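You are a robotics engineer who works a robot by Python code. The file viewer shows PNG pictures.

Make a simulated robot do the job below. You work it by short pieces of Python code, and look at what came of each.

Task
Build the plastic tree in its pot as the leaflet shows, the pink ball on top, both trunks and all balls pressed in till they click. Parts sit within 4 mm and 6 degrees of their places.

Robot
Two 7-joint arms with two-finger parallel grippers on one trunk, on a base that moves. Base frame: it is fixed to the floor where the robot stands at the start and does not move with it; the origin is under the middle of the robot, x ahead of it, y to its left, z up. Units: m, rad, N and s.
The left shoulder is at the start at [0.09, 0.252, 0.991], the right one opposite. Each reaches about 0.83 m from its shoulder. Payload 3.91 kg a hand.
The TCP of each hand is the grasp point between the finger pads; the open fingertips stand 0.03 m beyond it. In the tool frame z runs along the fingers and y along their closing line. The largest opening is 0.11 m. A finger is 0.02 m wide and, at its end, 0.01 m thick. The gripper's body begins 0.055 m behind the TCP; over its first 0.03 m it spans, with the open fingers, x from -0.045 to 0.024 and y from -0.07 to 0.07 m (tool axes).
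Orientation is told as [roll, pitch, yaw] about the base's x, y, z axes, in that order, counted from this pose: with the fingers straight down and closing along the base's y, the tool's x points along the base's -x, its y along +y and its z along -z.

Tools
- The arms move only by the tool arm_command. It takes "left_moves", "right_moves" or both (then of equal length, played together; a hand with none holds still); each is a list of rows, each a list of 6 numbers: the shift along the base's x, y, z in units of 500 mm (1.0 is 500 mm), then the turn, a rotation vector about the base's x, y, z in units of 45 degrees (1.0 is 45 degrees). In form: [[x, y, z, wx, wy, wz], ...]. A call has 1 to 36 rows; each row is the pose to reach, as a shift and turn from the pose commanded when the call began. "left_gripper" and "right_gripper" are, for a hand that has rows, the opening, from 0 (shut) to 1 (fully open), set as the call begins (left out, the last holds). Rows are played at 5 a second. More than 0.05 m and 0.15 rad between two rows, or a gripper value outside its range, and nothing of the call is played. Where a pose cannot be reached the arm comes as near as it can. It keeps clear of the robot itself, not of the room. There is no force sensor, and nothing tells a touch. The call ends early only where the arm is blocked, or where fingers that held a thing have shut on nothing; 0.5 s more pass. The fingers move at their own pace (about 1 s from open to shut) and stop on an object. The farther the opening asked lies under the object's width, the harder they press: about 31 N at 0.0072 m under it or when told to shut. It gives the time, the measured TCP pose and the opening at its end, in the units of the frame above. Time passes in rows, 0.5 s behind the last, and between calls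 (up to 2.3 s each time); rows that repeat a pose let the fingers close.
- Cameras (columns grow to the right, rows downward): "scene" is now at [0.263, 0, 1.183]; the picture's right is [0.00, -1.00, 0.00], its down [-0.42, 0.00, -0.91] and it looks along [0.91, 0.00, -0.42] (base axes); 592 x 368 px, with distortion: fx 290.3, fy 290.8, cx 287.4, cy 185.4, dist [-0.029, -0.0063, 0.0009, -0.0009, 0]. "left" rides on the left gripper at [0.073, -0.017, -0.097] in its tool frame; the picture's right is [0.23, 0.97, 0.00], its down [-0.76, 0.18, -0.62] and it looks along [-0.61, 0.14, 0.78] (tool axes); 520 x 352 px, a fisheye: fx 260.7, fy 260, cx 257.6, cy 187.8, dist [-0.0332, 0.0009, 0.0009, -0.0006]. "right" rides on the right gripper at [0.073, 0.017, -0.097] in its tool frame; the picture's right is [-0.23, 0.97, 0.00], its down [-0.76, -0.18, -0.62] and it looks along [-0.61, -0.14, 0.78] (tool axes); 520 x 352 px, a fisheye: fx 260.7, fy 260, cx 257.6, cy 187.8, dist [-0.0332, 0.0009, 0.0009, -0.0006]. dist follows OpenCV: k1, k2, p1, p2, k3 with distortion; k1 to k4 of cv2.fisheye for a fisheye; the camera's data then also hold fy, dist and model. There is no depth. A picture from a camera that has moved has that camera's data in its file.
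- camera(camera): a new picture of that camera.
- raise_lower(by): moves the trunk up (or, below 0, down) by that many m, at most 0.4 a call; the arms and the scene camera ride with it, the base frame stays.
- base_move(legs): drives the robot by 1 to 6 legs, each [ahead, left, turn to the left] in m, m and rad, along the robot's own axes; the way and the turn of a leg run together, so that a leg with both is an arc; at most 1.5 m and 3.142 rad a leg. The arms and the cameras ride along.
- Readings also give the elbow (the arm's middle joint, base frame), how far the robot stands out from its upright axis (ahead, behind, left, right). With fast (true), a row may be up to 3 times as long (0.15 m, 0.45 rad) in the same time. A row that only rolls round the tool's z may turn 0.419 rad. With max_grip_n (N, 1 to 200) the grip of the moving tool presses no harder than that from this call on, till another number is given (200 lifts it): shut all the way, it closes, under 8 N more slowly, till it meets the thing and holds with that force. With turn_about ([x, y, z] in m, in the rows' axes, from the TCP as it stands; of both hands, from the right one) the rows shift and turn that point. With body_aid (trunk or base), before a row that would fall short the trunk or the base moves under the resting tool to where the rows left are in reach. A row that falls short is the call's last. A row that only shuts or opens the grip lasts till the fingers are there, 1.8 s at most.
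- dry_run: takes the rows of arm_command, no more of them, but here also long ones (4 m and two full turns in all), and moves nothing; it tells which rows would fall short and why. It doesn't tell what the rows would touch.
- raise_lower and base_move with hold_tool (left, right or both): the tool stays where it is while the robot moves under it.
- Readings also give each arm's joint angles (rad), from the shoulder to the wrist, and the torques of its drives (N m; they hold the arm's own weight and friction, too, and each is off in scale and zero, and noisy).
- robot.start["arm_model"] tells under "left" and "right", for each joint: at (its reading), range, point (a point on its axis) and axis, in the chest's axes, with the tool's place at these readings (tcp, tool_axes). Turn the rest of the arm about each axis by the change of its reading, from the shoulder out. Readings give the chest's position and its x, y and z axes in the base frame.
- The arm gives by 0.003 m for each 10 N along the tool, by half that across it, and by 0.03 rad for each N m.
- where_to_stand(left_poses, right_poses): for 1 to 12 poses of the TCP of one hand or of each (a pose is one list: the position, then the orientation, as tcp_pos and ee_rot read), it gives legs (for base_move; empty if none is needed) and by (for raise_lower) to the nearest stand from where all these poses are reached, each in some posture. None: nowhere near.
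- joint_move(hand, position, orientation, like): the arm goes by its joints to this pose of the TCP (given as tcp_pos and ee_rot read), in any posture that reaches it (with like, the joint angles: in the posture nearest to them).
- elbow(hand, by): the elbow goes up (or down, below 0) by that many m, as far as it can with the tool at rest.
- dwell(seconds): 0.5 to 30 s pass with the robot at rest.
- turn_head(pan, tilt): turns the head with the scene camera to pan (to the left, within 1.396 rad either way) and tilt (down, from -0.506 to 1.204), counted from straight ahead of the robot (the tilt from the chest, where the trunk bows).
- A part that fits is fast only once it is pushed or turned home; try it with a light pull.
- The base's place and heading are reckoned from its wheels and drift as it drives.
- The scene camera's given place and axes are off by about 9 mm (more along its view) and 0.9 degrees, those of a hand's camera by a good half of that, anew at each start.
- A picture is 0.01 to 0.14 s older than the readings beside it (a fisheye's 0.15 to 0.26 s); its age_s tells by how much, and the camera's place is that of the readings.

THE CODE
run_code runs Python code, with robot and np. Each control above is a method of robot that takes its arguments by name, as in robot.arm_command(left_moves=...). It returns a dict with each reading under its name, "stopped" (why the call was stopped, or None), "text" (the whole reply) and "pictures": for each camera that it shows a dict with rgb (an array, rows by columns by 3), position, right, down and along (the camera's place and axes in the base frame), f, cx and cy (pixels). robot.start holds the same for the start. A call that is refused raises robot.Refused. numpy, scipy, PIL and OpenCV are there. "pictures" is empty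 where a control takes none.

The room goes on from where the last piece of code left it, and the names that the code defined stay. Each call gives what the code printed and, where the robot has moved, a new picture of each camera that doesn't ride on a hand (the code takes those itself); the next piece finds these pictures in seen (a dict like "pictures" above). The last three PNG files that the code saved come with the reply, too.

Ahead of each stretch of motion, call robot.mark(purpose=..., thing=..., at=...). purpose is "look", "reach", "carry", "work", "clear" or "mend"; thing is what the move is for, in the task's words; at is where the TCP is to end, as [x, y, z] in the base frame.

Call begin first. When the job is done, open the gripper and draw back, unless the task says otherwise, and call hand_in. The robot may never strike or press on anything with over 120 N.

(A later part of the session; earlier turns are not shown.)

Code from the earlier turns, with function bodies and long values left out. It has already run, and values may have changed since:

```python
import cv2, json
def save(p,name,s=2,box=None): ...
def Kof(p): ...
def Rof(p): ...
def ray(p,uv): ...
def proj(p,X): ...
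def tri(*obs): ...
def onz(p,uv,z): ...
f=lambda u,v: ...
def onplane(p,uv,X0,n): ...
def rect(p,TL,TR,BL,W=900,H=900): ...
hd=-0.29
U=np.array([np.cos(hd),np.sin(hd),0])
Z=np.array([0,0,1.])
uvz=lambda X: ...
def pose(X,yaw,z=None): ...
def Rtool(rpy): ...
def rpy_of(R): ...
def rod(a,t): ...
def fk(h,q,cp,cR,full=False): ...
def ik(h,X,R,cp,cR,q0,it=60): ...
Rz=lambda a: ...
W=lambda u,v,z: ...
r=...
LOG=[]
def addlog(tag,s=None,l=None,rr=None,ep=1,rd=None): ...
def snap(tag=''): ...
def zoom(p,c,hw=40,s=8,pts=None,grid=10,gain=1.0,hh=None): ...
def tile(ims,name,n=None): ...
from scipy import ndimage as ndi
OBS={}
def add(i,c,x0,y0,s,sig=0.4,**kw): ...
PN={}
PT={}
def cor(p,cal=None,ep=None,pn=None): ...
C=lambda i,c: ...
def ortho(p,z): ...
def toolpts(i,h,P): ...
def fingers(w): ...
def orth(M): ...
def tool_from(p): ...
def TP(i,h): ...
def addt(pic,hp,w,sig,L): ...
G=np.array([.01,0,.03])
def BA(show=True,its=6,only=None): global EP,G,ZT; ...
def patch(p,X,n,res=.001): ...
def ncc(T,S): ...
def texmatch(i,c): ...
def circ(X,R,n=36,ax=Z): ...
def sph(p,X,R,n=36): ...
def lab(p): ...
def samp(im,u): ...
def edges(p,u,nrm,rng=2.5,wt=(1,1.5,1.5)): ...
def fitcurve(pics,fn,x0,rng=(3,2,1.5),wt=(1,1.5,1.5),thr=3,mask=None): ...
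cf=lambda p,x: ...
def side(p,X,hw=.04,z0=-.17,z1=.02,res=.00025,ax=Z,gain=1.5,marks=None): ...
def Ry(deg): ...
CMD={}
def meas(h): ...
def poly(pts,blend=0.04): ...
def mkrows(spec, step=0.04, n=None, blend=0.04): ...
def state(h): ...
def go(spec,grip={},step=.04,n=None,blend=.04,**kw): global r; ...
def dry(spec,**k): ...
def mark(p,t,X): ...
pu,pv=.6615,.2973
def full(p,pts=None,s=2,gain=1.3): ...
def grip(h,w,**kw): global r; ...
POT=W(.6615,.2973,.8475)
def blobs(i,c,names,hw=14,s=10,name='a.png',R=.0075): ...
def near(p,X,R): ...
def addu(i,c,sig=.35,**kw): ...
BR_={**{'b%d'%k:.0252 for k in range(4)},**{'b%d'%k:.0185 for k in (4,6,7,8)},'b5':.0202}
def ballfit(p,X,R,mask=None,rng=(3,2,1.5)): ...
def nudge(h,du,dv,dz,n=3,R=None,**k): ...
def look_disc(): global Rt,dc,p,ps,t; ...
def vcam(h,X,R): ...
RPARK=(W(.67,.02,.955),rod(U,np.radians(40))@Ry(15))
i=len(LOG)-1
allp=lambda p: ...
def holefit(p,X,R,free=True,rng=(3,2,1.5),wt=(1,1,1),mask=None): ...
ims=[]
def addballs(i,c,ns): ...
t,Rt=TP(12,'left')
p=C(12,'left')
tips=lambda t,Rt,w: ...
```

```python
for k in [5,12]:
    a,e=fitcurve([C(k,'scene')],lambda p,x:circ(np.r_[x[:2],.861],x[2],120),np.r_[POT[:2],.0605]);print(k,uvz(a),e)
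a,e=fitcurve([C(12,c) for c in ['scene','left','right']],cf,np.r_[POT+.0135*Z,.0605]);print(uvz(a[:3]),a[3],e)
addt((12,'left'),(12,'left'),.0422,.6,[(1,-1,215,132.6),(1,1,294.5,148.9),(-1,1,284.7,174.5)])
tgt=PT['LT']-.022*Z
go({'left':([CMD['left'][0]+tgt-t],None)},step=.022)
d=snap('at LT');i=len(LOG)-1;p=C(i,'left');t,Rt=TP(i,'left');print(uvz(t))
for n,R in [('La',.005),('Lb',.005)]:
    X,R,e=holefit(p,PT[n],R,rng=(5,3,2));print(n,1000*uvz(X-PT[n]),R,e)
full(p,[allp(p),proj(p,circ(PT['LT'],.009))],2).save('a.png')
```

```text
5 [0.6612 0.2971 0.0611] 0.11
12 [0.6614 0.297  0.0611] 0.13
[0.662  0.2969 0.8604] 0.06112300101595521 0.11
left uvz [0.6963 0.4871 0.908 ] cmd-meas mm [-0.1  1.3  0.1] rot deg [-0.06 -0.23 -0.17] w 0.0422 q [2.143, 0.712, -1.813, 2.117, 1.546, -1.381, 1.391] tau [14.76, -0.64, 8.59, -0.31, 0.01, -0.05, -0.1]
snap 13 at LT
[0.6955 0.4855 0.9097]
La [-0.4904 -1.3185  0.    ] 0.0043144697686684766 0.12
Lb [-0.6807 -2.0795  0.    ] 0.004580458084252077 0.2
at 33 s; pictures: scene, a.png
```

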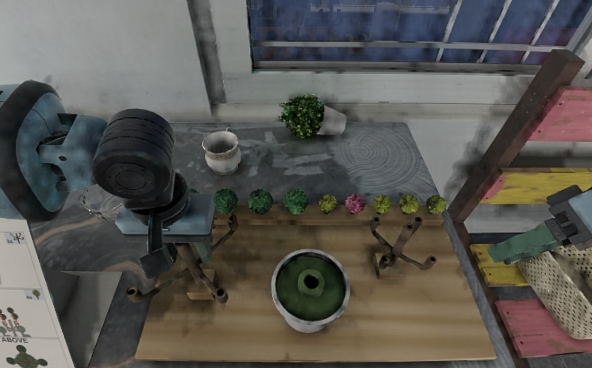

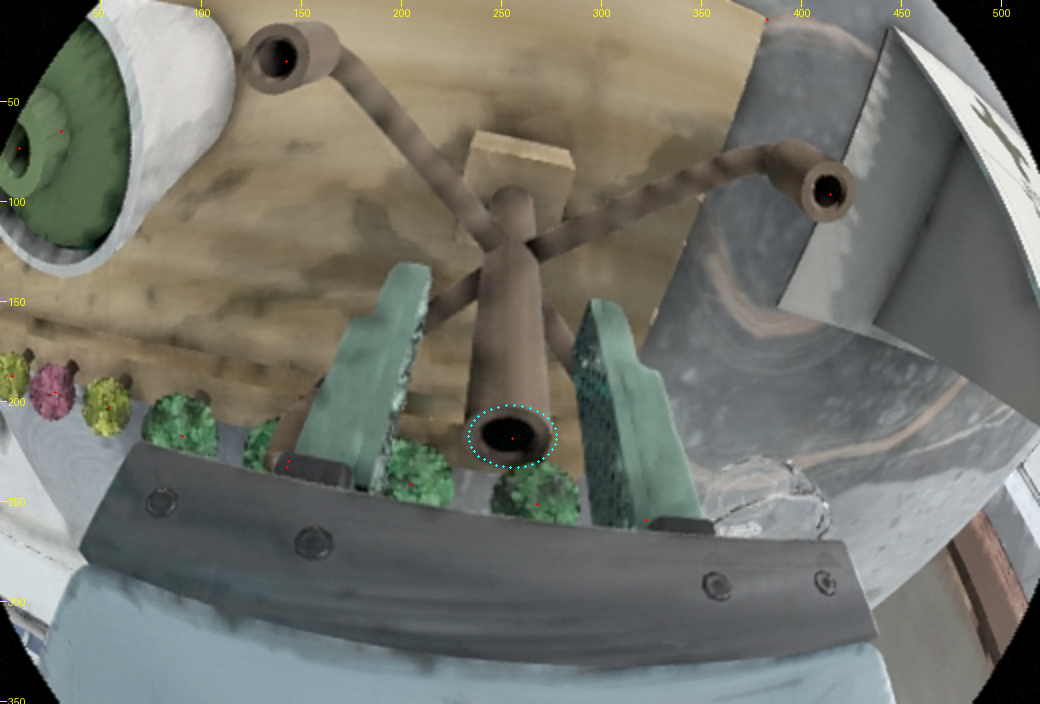

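```python
grip('left',0,max_grip_n=200)
d=snap('LT gripped')
c0=CMD['left'][0];off=W(-.0017,0,0)   # trunk axis from TCP
real=W(.6961,.487,.9095)
end=c0+(np.r_[W(.6615,.2971,0)[:2],real[2]+.128]-Rz(-np.pi/4)@off-real)
mark('carry','lower trunk',end-.075*Z)
go({'left':([c0+.14*Z,end],Ry(-45),(.25,1))},blend=.045)
d=snap('LT over pot');i=len(LOG)-1
t,Rt=TP(i,'left');print(uvz(t),np.degrees(rpy_of(Rt)-[0,0,hd]))
for c in ['left','right']:
    p=C(i,c);full(p,[allp(p)],2).save(c+'.png')
tile([side(C(i,c),t+.021*Z,.03,-.21) for c in ['left','right','scene']],'a.png')
```

```text
left uvz [0.6963 0.4873 0.9078] cmd-meas mm [-0.1  1.2  0.3] rot deg [-0.06 -0.23 -0.17] w 0.0174 q [2.143, 0.712, -1.813, 2.117, 1.546, -1.381, 1.389] tau [16.23, -0.67, 8.38, -0.13, 0.0, 0.02, -0.04]
snap 14 LT gripped
left uvz [0.6622 0.2977 1.0361] cmd-meas mm [ 0.6 -0.3  0. ] rot deg [  0.06   0.23 -44.86] w 0.0174 q [2.316, 0.157, -1.574, 1.833, 1.848, -1.543, 0.883] tau [17.14, 1.02, 8.89, -2.65, 0.01, -0.01, -0.17]
snap 15 LT over pot
[0.6622 0.2974 1.0364] [  0.0108   0.2743 -44.9095]
at 37 s; pictures: scene, left.png, right.png, a.png
```

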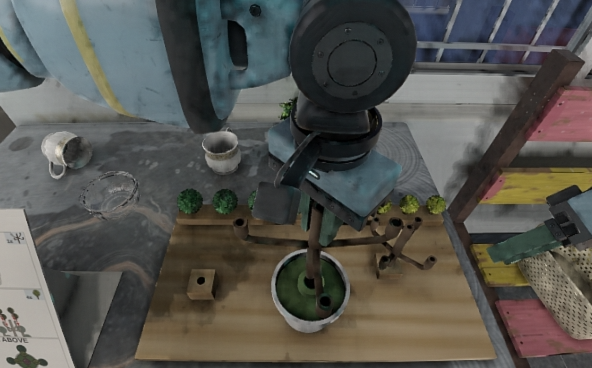

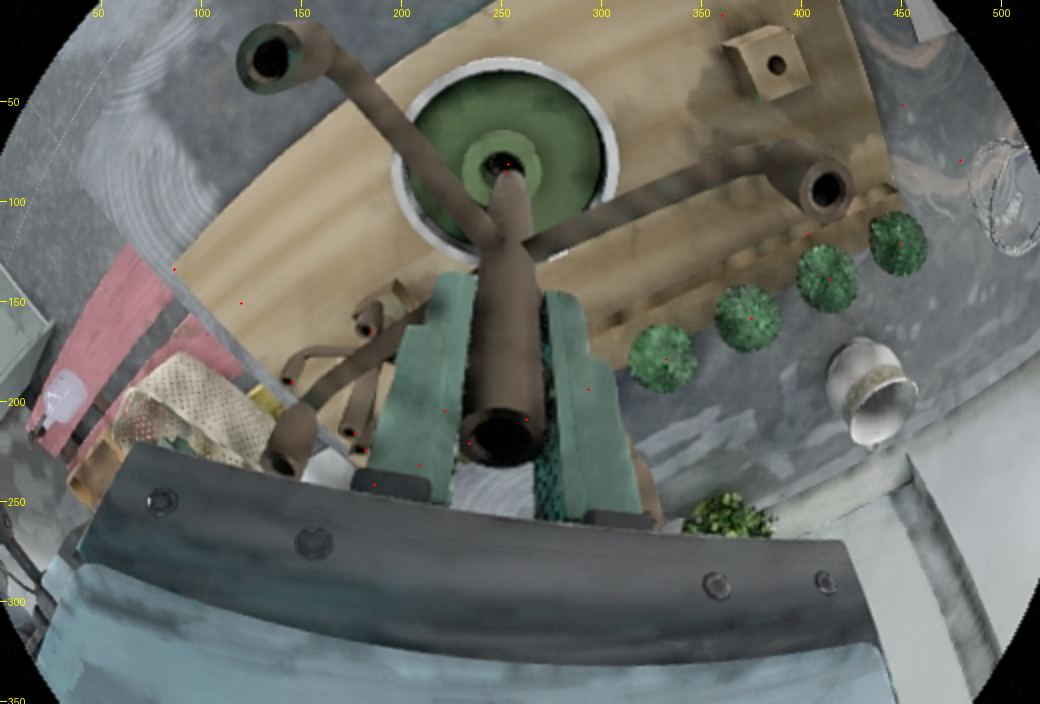

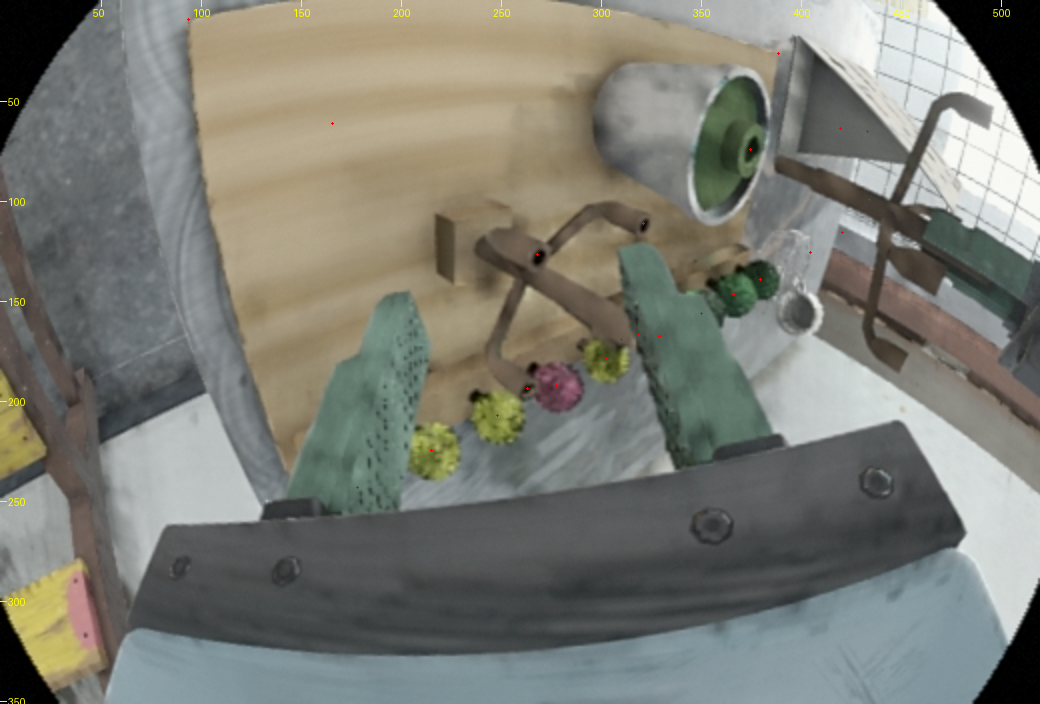

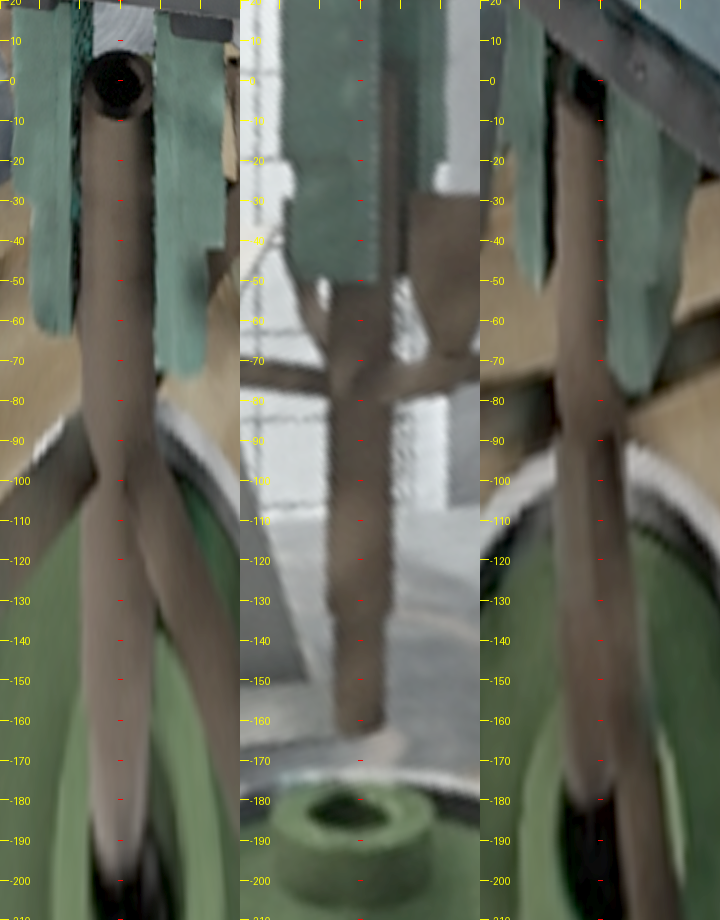

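```python
def latdir(p,X):
    e=np.cross(X-p['position'],Z);return e/np.linalg.norm(e)
def rodfit(p,X,z0,z1,R,rng=.003,wt=(1,1.5,1.5)):
    e=latdir(p,X);a=np.arange(-R-rng-.003,R+rng+.003,.0001);b=np.linspace(z0,z1,25);aa,bb=np.meshgrid(a,b)
    u=proj(p,X+aa.reshape(-1,1)*e+bb.reshape(-1,1)*Z).reshape(len(b),len(a),2);L=samp(lab(p),u)
    sg=np.linalg.norm(X-p['position'])/p['f']/.0001*.5
    g=np.linalg.norm(ndi.gaussian_filter1d(L,sg,axis=1,order=1)*wt,axis=2).mean(0)
    l=a[np.argmax(g*(abs(a+R)<rng))];rr=a[np.argmax(g*(abs(a-R)<rng))]
    return (l+rr)/2,rr-l
def lsq2(E,s,w=None):
    E=np.array(E)[:,:2];s=np.array(s);w=np.ones(len(s)) if w is None else np.array(w);x=np.linalg.lstsq(E*w[:,None],s*w,rcond=None)[0];return np.r_[x,0],((E@x-s)*1000).round(2)
def trunk_vs_pot(i,segs):
    t,Rt=TP(i,'left');top=t+.021*Z;E=[];S=[];SP=[]
    for c in ['left','right','scene']:
        p=C(i,c);e=latdir(p,top);E.append(e)
        a,er=fitcurve([p],lambda p,x:circ(np.r_[x[:2],.8608],x[2],120),np.r_[POT[:2],.0605]);sp=(np.r_[a[:2],0]-top)@e;SP.append(sp)
        o=[rodfit(p,top,*s) for s in segs];S.append([x[0] for x in o]);print(c,'pot',round(sp*1000,2),uvz(np.r_[a[:2],0]),(np.array(o)*1000).round(2).tolist())
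    S=np.array(S)
    for k in range(len(segs)):
        x,res=lsq2(E,np.array(SP)-S[:,k],[1,1,.2]);print(segs[k],'move',(uvz(x)*1000).round(2),res)
trunk_vs_pot(15,[(-.158,-.14,.0068),(-.13,-.105,.0085)])
```

```text
left pot 2.86 [0.6597 0.2957 0.    ] [[-0.45, 18.3], [-1.9, 16.4]]
right pot -1.08 [0.6599 0.2909 0.    ] [[-0.25, 13.1], [-0.15, 17.1]]
scene pot -0.23 [0.6615 0.2978 0.    ] [[0.05, 19.5], [-2.3, 18.2]]
(-0.158, -0.14, 0.0068) move [-1.44 -2.85  0.  ] [-0.15 -0.06  3.35]
(-0.13, -0.105, 0.0085) move [-1.82 -4.39  0.  ] [-0.11 -0.04  2.59]
at 37 s; pictures: none, as the robot has not moved
```

```python
c0=CMD['left'][0];dl=W(-.0013,-.0027,0)
go({'left':([c0+dl-.015*Z,c0+dl-.042*Z],None)},n=5,blend=.008)
d=snap('LT in hub');i=len(LOG)-1
t,Rt=TP(i,'left');print(uvz(t),np.degrees(rpy_of(Rt)-[0,0,hd]))
trunk_vs_pot(i,[(-.13,-.105,.0085),(-.08,-.068,.0087)])
tile([side(C(i,c),t+.021*Z,.065,-.21,-.04,res=.00025) for c in ['left','right','scene']],'a.png')
```

```text
left uvz [0.6611 0.2932 0.995 ] cmd-meas mm [ 0.4  1.5 -0.9] rot deg [  0.17   0.11 -44.86] w 0.0174 q [2.25, 0.143, -1.628, 1.857, 1.768, -1.491, 0.913] tau [16.89, 1.87, 8.92, -1.03, -0.04, 0.2, -0.02]
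snap 16 LT in hub
[0.6613 0.2945 0.9942] [ -0.0003   0.2269 -44.8063]
left pot -2.68 [0.6609 0.298  0.    ] [[-1.9, 16.4], [-0.55, 18.3]]
right pot -0.56 [0.6599 0.2902 0.    ] [[-0.8, 17.4], [1.25, 20.9]]
scene pot -3.21 [0.66  0.298 0.   ] [[-0.25, 19.9], [-1.9, 15.4]]
(-0.13, -0.105, 0.0085) move [0.36 0.81 0.  ] [-0.09 -0.03  2.1 ]
(-0.08, -0.068, 0.0087) move [-1.19  3.31  0.  ] [ 0.07  0.03 -1.67]
at 38 s; pictures: scene, a.png
```

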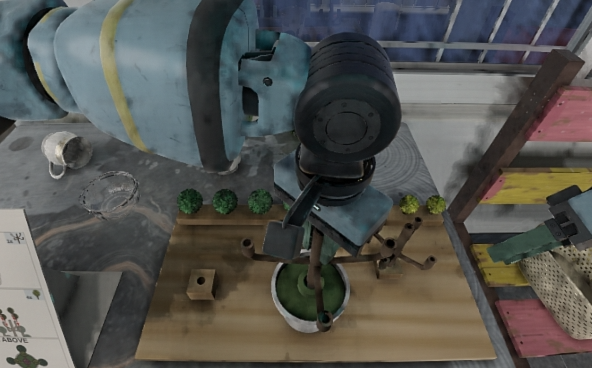

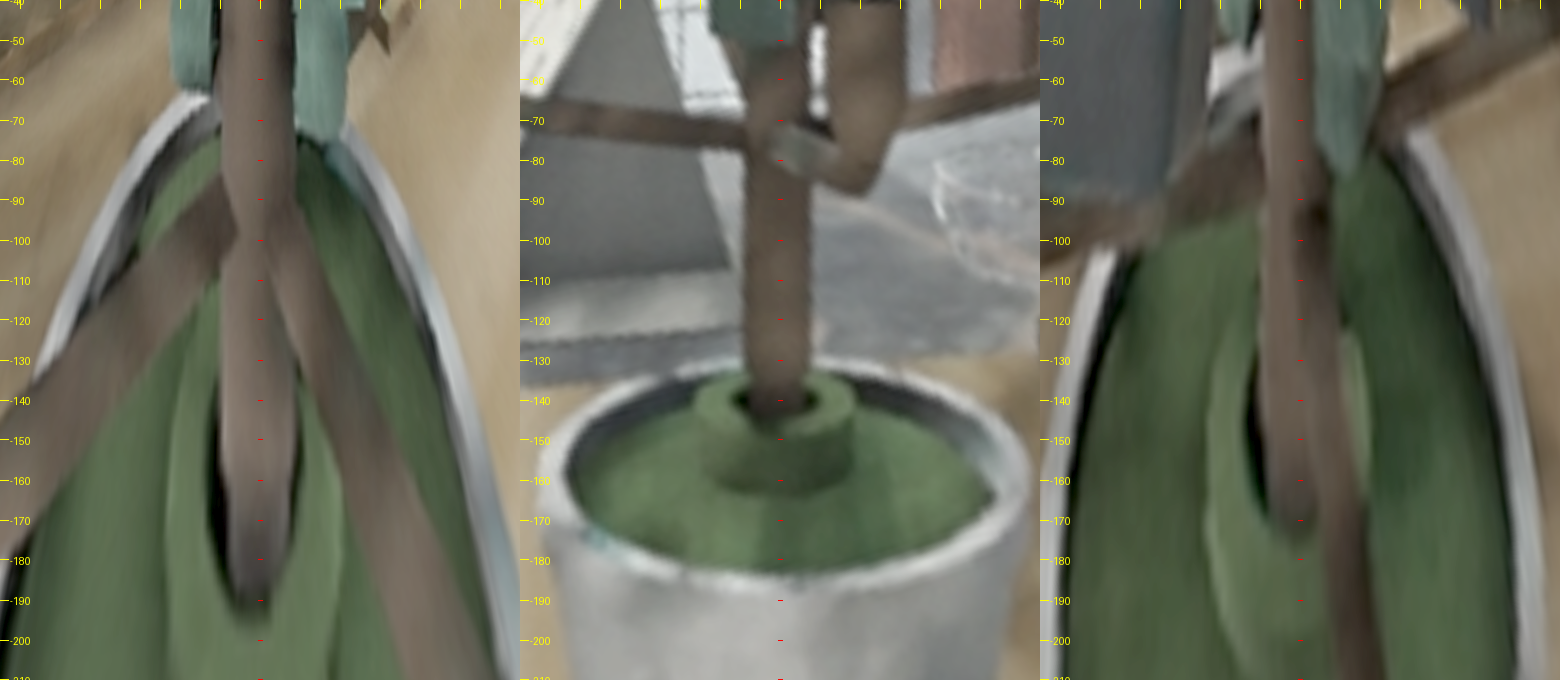

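```python
def edges(p,u,nrm,rng=2.5,wt=(1,1.5,1.5)):
    t=np.arange(-rng,rng+.01,.1);P=u[:,None]+t[None,:,None]*nrm[:,None];L=lab(p)
    dL=samp(L,P+.7*nrm[:,None])-samp(L,P-.7*nrm[:,None])
    if isinstance(wt,dict):
        sg=np.sign(((u-u.mean(0))*nrm).sum());g=np.clip(sg*dL@np.array(wt['out'],float),0,None)
    else: g=np.linalg.norm(dL*wt,axis=2)
    g=ndi.gaussian_filter1d(g,3,axis=1,mode='nearest')
    k=g.argmax(1);s=g.max(1)*((k>0)&(k<len(t)-1));return u+t[k][:,None]*nrm,s
OUTB={'out':(1,0,0)}
def potfit(p): 
    a,er=fitcurve([p],lambda p,x:circ(np.r_[x[:2],.8608],x[2],120),np.r_[POT[:2],.055],rng=(6,3,2),wt=OUTB,thr=8);return np.r_[a[:2],.8608],a[2],er
ims=[]
for i in [12,15,16]:
    t,Rt=TP(i,'left');top=t+.021*Z
    for c in ['left','right','scene']:
        p=C(i,c);e=latdir(p,top);X,R,er=potfit(p);H,Rh,eh=holefit(p,PT['hub']+(X-POT)*[1,1,0],.0205)
        print(i,c,uvz(X),round(R,4),er,'lat',round((X-top)@e*1000,2),'hub',uvz(H),round(Rh,4),round((H-top)@e*1000,2))
        if i>12: ims.append(zoom(p,proj(p,X),75 if c=='left' else 50,4 if c=='left' else 6,[proj(p,circ(X,R)),proj(p,circ(H,Rh))],gain=1.4))
tile(ims,'a.png',3)
```

```text
12 left [0.6618 0.2973 0.8608] 0.055 0.1 lat 183.37 hub [0.6601 0.2964 0.8737] 0.0202 183.94
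12 right [0.6617 0.2958 0.8608] 0.0543 0.12 lat 3.54 hub [0.6602 0.2985 0.8737] 0.0202 1.61
12 scene [0.6615 0.2968 0.8608] 0.055 0.1 lat 137.6 hub [0.6599 0.2969 0.8737] 0.0201 136.57
15 left [0.6598 0.2956 0.8608] 0.055 0.11 lat 2.95 hub [0.6579 0.2954 0.8737] 0.0202 4.14
15 right [0.6621 0.2966 0.8608] 0.0543 0.11 lat 0.04 hub [0.6604 0.2994 0.8737] 0.0203 -2.13
15 scene [0.6615 0.2976 0.8608] 0.0549 0.09 lat 0.0 hub [0.6593 0.2992 0.8737] 0.0192 -1.15
16 left [0.6609 0.2979 0.8608] 0.0545 0.11 lat -2.57 hub [0.6592 0.2976 0.8737] 0.0202 -1.41
16 right [0.6623 0.2957 0.8608] 0.0543 0.11 lat 0.77 hub [0.6608 0.2995 0.8737] 0.0204 -1.4
16 scene [0.6615 0.2975 0.8608] 0.0549 0.09 lat -3.02 hub [0.6595 0.2978 0.8737] 0.0201 -2.91
at 38 s; pictures: a.png
```

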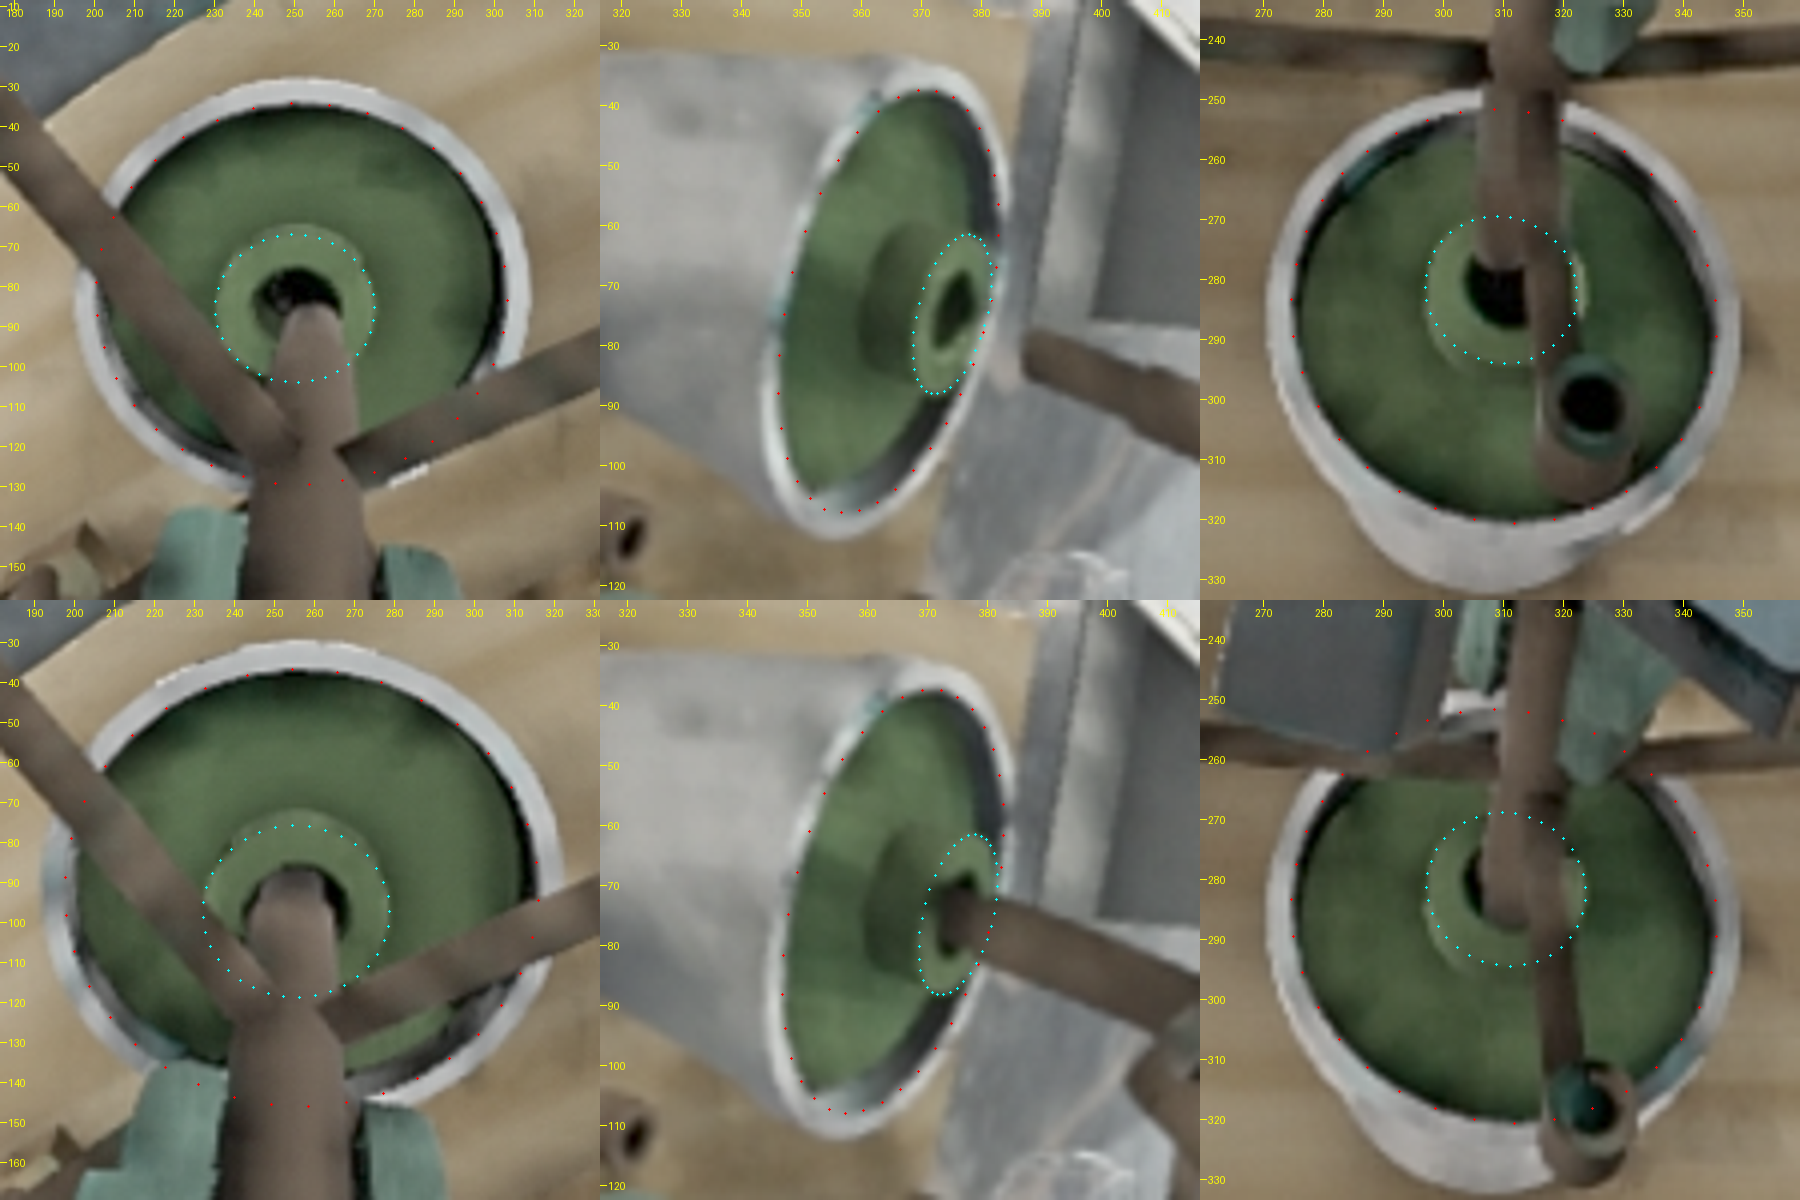

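```python
d=snap('again');i=len(LOG)-1
for k in [16,i]:
    t,Rt=TP(k,'left');top=t+.021*Z;print(uvz(t))
    for c in ['left','right','scene']:
        p=C(k,c);e=latdir(p,top);X,R,er=potfit(p)
        print(k,c,p['age_s'],proj(p,X),'lat',round((X-top)@e*1000,2),np.round(np.array(rodfit(p,top,*{'left':(-.15,-.14),'right':(-.125,-.095),'scene':(-.06,-.04)}[c],.0087,.002))*1000,2))
for c in ['left','right','scene']: print(np.abs(LOG[i][c]['rgb'].astype(float)-LOG[16][c]['rgb']).mean())
```

```text
snap 17 again
[0.6613 0.2945 0.9942]
16 left 0.222 [256.8743  94.7814] lat -2.57 [-0.6 17.8]
16 right 0.242 [366.3857  73.3463] lat 0.77 [-0.8 17.4]
16 scene 0.069 [310.1477 283.5794] lat -3.02 [-1.  16.6]
[0.6613 0.2945 0.9942]
17 left 0.222 [256.8731  94.7811] lat -2.57 [ 0.6 20.2]
17 right 0.242 [366.3943  73.3382] lat 0.75 [-0.8 17.4]
17 scene 0.069 [310.1442 283.5836] lat -3.02 [-1.  16.6]
2.4942744755244757
11.32373615967366
0.7998831032119076
at 38 s; pictures: none, as the robot has not moved
```

```python
nudge('left',1.8,1.2,-2,n=2)
def lookLT(tag):
    global i,t,Rt
    d=snap(tag);i=len(LOG)-1
    t,Rt=TP(i,'left');top=t+.021*Z;print(uvz(t),np.degrees(rpy_of(Rt)-[0,0,hd]))
    for c in ['left','right','scene']:
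        p=C(i,c);e=latdir(p,top);X,R,er=potfit(p)
        print(c,proj(p,X),'lat',round((X-top)@e*1000,2),np.round(np.array(rodfit(p,top,*{'left':(-.08,-.068),'right':(-.10,-.09),'scene':(-.06,-.04)}[c],.0087,.002))*1000,2))
    tile([side(C(i,c),t+.021*Z,.04,-.19,.02,res=.0003) for c in ['left','right','scene']],'a.png')
lookLT('LT corr')
```

```text
left uvz [0.6624 0.2948 0.9928] cmd-meas mm [ 0.9  1.1 -0.7] rot deg [  0.17   0.11 -44.86] w 0.0174 q [2.246, 0.147, -1.632, 1.857, 1.763, -1.489, 0.908] tau [16.66, 0.6, 8.42, -2.48, -0.05, 0.0, -0.01]
snap 18 LT corr
[0.6622 0.2949 0.9917] [ -0.0268   0.1904 -44.9139]
left [255.3875  95.3203] lat -1.15 [-0.5 18.4]
right [366.3767  73.3674] lat -0.09 [-0.9 17.4]
scene [310.164  283.5995] lat -2.4 [-0.6 19.2]
at 39 s; pictures: scene, a.png
```

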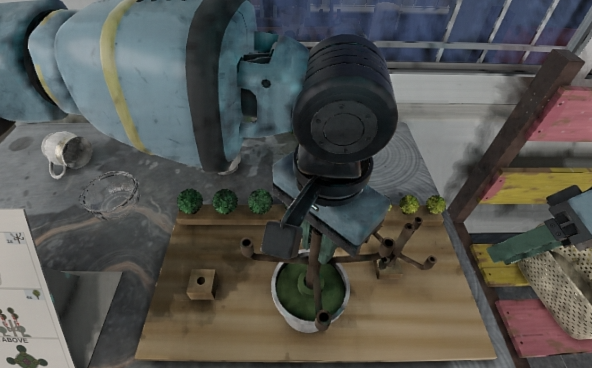

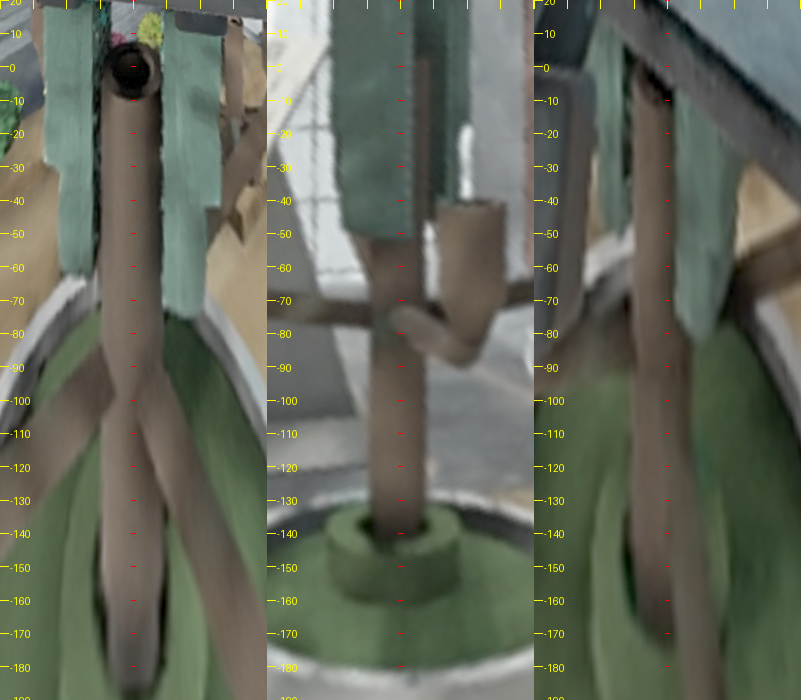

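```python
TAU0={'left':np.mean([LOG[k]['r']['left_joint torques'] for k in (16,18)],0)}
def force(h,rd=None):
    rd=rd or r
    x,R,pts,axs=fk(h,rd[h+'_joint angles'],np.array(rd['chest position']),np.array(rd['chest axes']).T,True)
    J=np.cross(axs,x-pts);w=1/np.array([.7,.7,.5,.6,.15,.15,1]);dt_=np.array(rd[h+'_joint torques'])-TAU0[h]
    F=np.linalg.lstsq(J*w[:,None],-dt_*w,rcond=None)[0];print('force on hand (u,v,z)',uvz(F).round(1));return uvz(F)
mark('work','lower trunk',W(.662,.296,.96))
c0=CMD['left'][0];dl=W(.0005,.0003,0)
go({'left':([c0+dl-.002*Z,c0+dl-.018*Z],None)},n=5,blend=.001);force('left')
lookLT('LT in')
```

```text
left uvz [0.6644 0.2953 0.9751] cmd-meas mm [-0.6  0.9 -1. ] rot deg [ -0.17   0.   -44.86] w 0.0174 q [2.234, 0.148, -1.674, 1.866, 1.737, -1.445, 0.909] tau [15.6, 1.81, 8.43, -3.89, -0.84, 0.26, -0.17]
force on hand (u,v,z) [-4.3  1.7  2.7]
snap 19 LT in
[0.662  0.2958 0.976 ] [ -0.0694   0.0213 -44.9336]
left [253.8705  99.9737] lat 0.17 [-0.45 18.3 ]
right [365.7077  73.4199] lat -0.41 [ 0.6 17.2]
scene [310.3327 283.0034] lat -1.27 [-1.9 17.4]
at 40 s; pictures: scene, a.png
```

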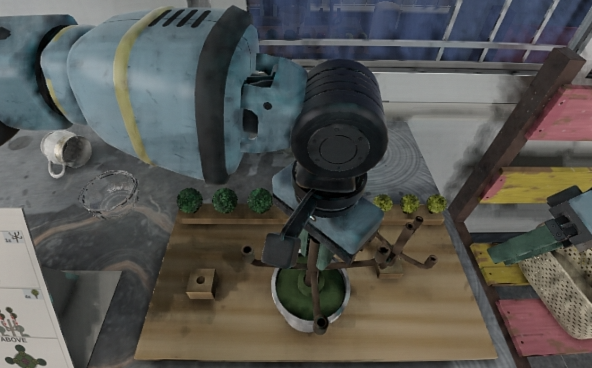

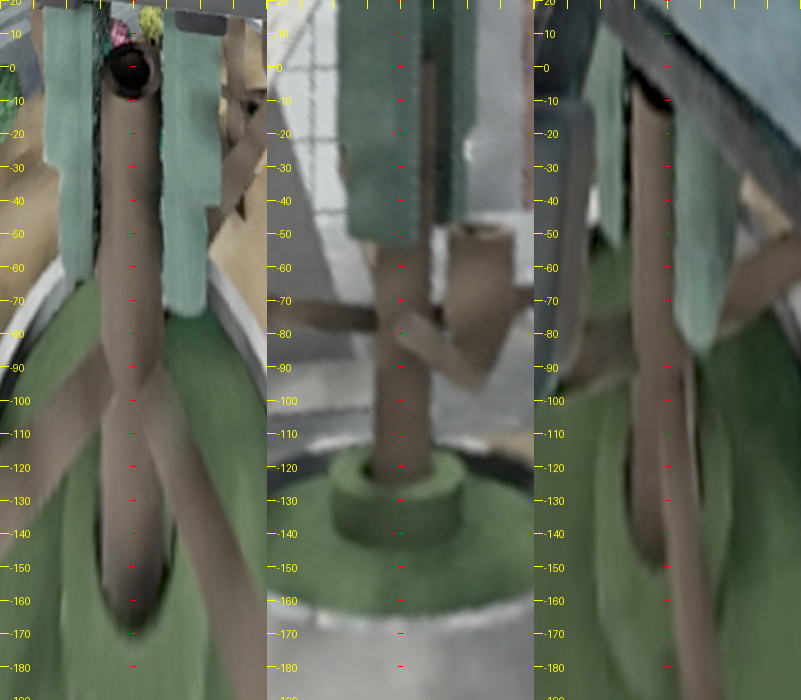

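```python
def track(i,j,c,uv,hw=8,sr=6,uv2=None):
    def g(k,u,n):
        im=np.log(LOG[k][c]['rgb'].astype(np.float32)+10);return cv2.getRectSubPix(im,(2*n+1,2*n+1),tuple(map(float,u)))
    o=ncc(g(i,uv,hw),g(j,uv if uv2 is None else uv2,hw+sr));return None if o is None else (o[0].round(2),round(float(o[1]),2))
for c,L in [('scene',[(355,203),(296,201),(430,259),(201,285),(495,357),(222,150)]),('right',[(279,193),(249,208),(321,111),(397,22),(380,139),(99,14)])]:
    print(c,[track(18,19,c,u) for u in L])
```

```text
scene [(array([ 3.99, -4.84]), 0.73), None, (array([ 0.41, -0.29]), 0.89), (array([-0.52, -0.48]), 0.87), (array([ 0.74, -0.38]), 0.94), (array([0.45, 1.54]), 0.92)]
right [None, (array([-0.52, -0.16]), 0.45), (array([-0.88, -0.19]), 0.96), (array([-0.52,  0.1 ]), 0.97), (array([-0.26,  0.01]), 0.74), (array([-0.22,  0.09]), 0.95)]
at 40 s; pictures: none, as the robot has not moved
```

```python
nudge('left',-.8,0,-19,n=6);force('left')
lookLT('LT press')
print([track(18,i,'left',u,12) for u in [(135,30),(413,94),(251,218)]])
```

```text
left uvz [0.6632 0.2954 0.9614] cmd-meas mm [-0.2  0.8 -6.3] rot deg [ -0.11  -0.11 -44.86] w 0.0174 q [2.206, 0.145, -1.696, 1.868, 1.702, -1.426, 0.916] tau [13.8, -0.33, 6.08, -1.36, -0.45, 0.65, 0.01]
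force on hand (u,v,z) [-1.3  3.3 10.3]
snap 20 LT press
[0.6616 0.2956 0.9612] [  0.029   -0.0672 -44.9248]
left [254.0158 106.6993] lat -0.34 [-0.3 18.8]
right [366.2027  74.013 ] lat 0.6 [ 0.8 17.2]
scene [310.335  283.3705] lat -1.78 [-1.9 17.4]
[(array([-0.01, -0.15]), 0.98), (array([ 0.01, -0.1 ]), 0.98), (array([0.31, 0.11]), 0.82)]
at 42 s; pictures: scene, a.png
```

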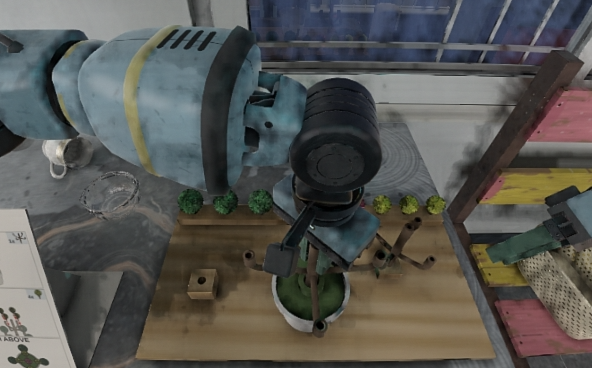

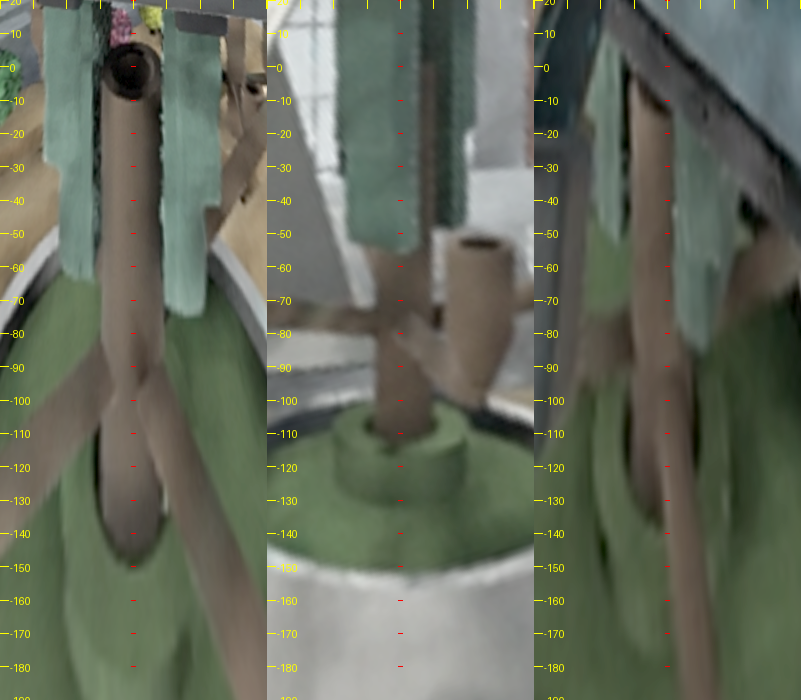

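```python
nudge('left',0,0,-7,n=3);force('left')
lookLT('LT press2')
print([track(18,i,'left',u,12) for u in [(135,30),(413,94),(251,218)]])
def rimz(k):
    p=C(k,'left');a,er=fitcurve([p],lambda p,x:circ(x,.055,180),POT+.0133*Z,rng=(6,3,2),wt=OUTB,thr=8);return uvz(TP(k,'left')[0]-a)
for k in range(18,i+1):print(k,rimz(k))
```

```text
left uvz [0.6633 0.2952 0.9614] cmd-meas mm [ -0.3   1.  -13.3] rot deg [ -0.11  -0.11 -44.86] w 0.0174 q [2.203, 0.143, -1.695, 1.862, 1.702, -1.429, 0.915] tau [7.2, -1.52, 1.53, -1.86, -1.07, 1.54, -0.02]
force on hand (u,v,z) [-4.1  8.5 29.1]
snap 21 LT press2
[0.6617 0.2955 0.9612] [  0.0513  -0.0389 -44.9194]
left [253.9056 107.1141] lat -0.32 [-0.3 18.8]
right [365.9952  74.4291] lat -0.11 [ 0.1 17.8]
scene [310.5133 282.9721] lat -1.9 [-1.9 17.4]
[(array([-0.04, -0.17]), 0.98), (array([-0.01, -0.05]), 0.98), (array([-0.3 ,  0.37]), 0.72)]
18 [ 0.0009 -0.002   0.1325]
19 [ 0.0025 -0.0015  0.115 ]
20 [ 0.0016 -0.0015  0.1001]
21 [ 0.0015 -0.0014  0.0997]
at 42 s; pictures: scene, a.png
```

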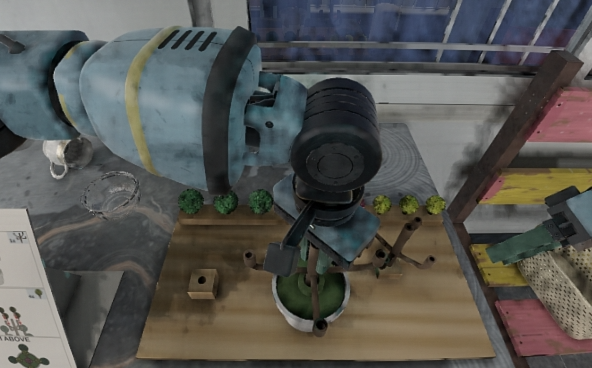

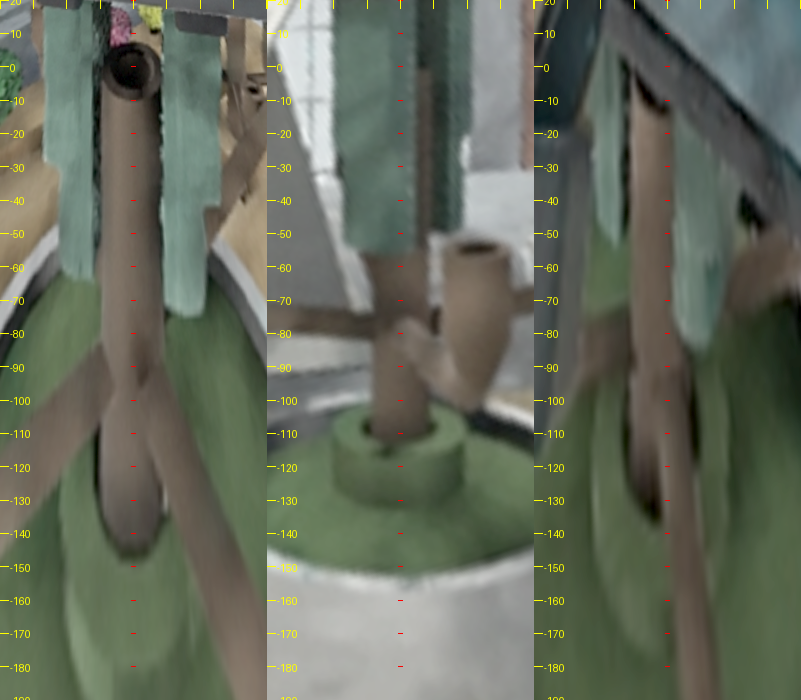

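```python
nudge('left',0,0,16.5,n=4);force('left')
lookLT('LT pull')
print([track(18,i,'left',u,12) for u in [(135,30),(413,94),(251,218)]])
print(rimz(i))
for c,L in [('scene',[(430,259),(201,285),(495,357),(308,331)]),('right',[(321,111),(397,22),(380,139),(99,14),(298,60),(352,110)])]:
    print(c,[track(20,i,c,u) for u in L])
```

```text
left uvz [0.6638 0.2945 0.9605] cmd-meas mm [-0.8  1.7  4.1] rot deg [  0.    -0.23 -44.86] w 0.0174 q [2.204, 0.145, -1.691, 1.869, 1.698, -1.429, 0.92] tau [20.3, 1.6, 12.58, -1.94, 0.05, 0.05, -0.14]
force on hand (u,v,z) [  0.6  -0.3 -11.8]
snap 22 LT pull
[0.6635 0.2963 0.9597] [  0.0721  -0.1137 -44.9278]
left [253.8707 107.0582] lat -0.31 [-0.4 18.8]
right [366.3043  74.3538] lat -1.23 [-1.25 17.5 ]
scene [310.6532 283.1603] lat 0.02 [-1.25 16.1 ]
[(array([-0.24, -0.16]), 0.95), (array([ 0.01, -0.03]), 0.98), (array([-0.19,  0.03]), 0.94)]
[ 0.0014 -0.0013  0.0997]
scene [(array([-0.05,  0.41]), 0.92), (array([-0.54,  0.39]), 0.91), (array([0.37, 0.94]), 0.95), (array([0.4 , 0.05]), 0.94)]
right [(array([ 0.81, -0.29]), 0.92), (array([ 0.07, -0.1 ]), 1.0), (array([ 0.5 , -0.34]), 0.78), (array([ 0.36, -0.35]), 0.89), (array([0.2 , 0.82]), 0.99), (array([0.03, 0.27]), 0.97)]
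at 44 s; pictures: scene, a.png
```

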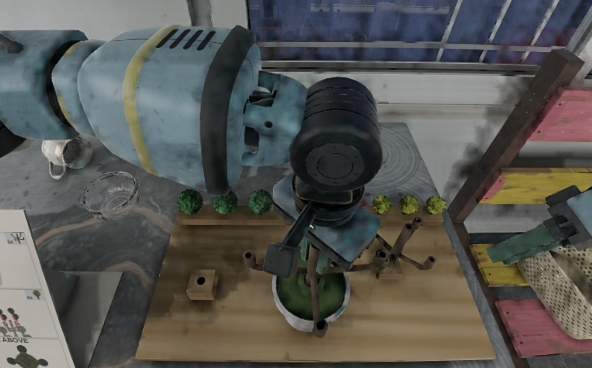

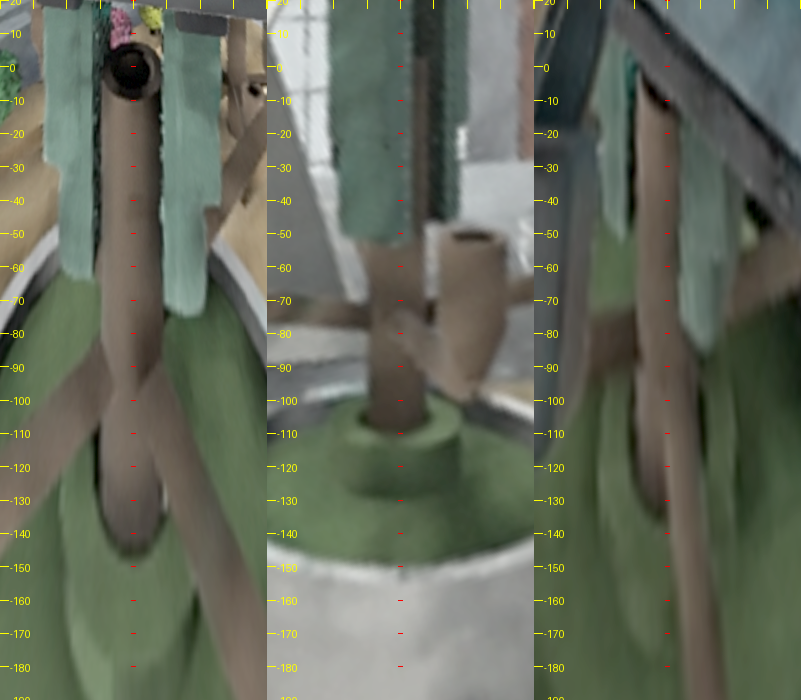

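```python
mark('clear','lower trunk',CMD['left'][0]+.08*Z)
go({'left':([CMD['left'][0]-.0035*Z],None)},n=1)
grip('left',.07)
mark('reach','dark green ball',PT['b3']+.01*Z)
c0=CMD['left'][0];LB=W(.0008,.001,0)
go({'left':([c0+.1*Z,np.r_[PT['b3'][:2],1.04],PT['b3']+.07*Z+LB],None)})
d=snap('above b3');i=len(LOG)-1
t,Rt=TP(i,'left');print(uvz(t),np.degrees(rpy_of(Rt)-[0,0,hd]))
SK={'near':W(pu-.087,pv,.951),'far':W(pu+.087,pv,.951),'lft':W(pu,pv+.087,.951),'rgt':W(pu,pv-.087,.951),'top':W(pu,pv,.982)}
for c in ['left','right']:
    p=C(i,c);full(p,[allp(p),proj(p,list(SK.values()))],2).save(c+'.png')
print([texmatch(i,c) for c in ['scene','left']])
ims=[]
for c in ['scene','right']:
    p=C(i,c);print(uvz(potfit(p)[0]))
    for n,X in SK.items(): ims.append(zoom(p,proj(p,X),15,10,[proj(p,circ(X,.0085,16))],grid=5,gain=1.6))
tile(ims,'a.png',5)
```

```text
left uvz [0.6635 0.2946 0.9606] cmd-meas mm [-0.5  1.5  0.5] rot deg [  0.    -0.34 -44.86] w 0.0174 q [2.203, 0.147, -1.689, 1.873, 1.696, -1.429, 0.922] tau [18.99, 1.35, 10.13, -1.29, 0.1, -0.24, -0.07]
left uvz [0.6632 0.2963 0.9613] cmd-meas mm [-0.2 -0.1 -0.2] rot deg [ -0.06  -0.06 -44.86] w 0.0702 q [2.203, 0.145, -1.689, 1.868, 1.702, -1.435, 0.916] tau [17.33, 1.28, 8.91, -0.82, 0.02, -0.07, -0.01]
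left uvz [0.8596 0.3168 0.8904] cmd-meas mm [-2.9  0.3 -0.1] rot deg [ -0.06  -0.06 -44.86] w 0.0702 q [2.018, 0.026, -1.738, 1.068, 1.634, -1.415, 0.251] tau [21.84, -0.44, 7.74, -0.87, 0.06, -0.03, -0.09]
snap 23 above b3
[0.858  0.3174 0.8905] [  0.0753   0.0112 -44.7922]
[36, 13]
[0.6624 0.2959 0.8608]
[0.6617 0.2961 0.8608]
at 49 s; pictures: scene, left.png, right.png, a.png
```

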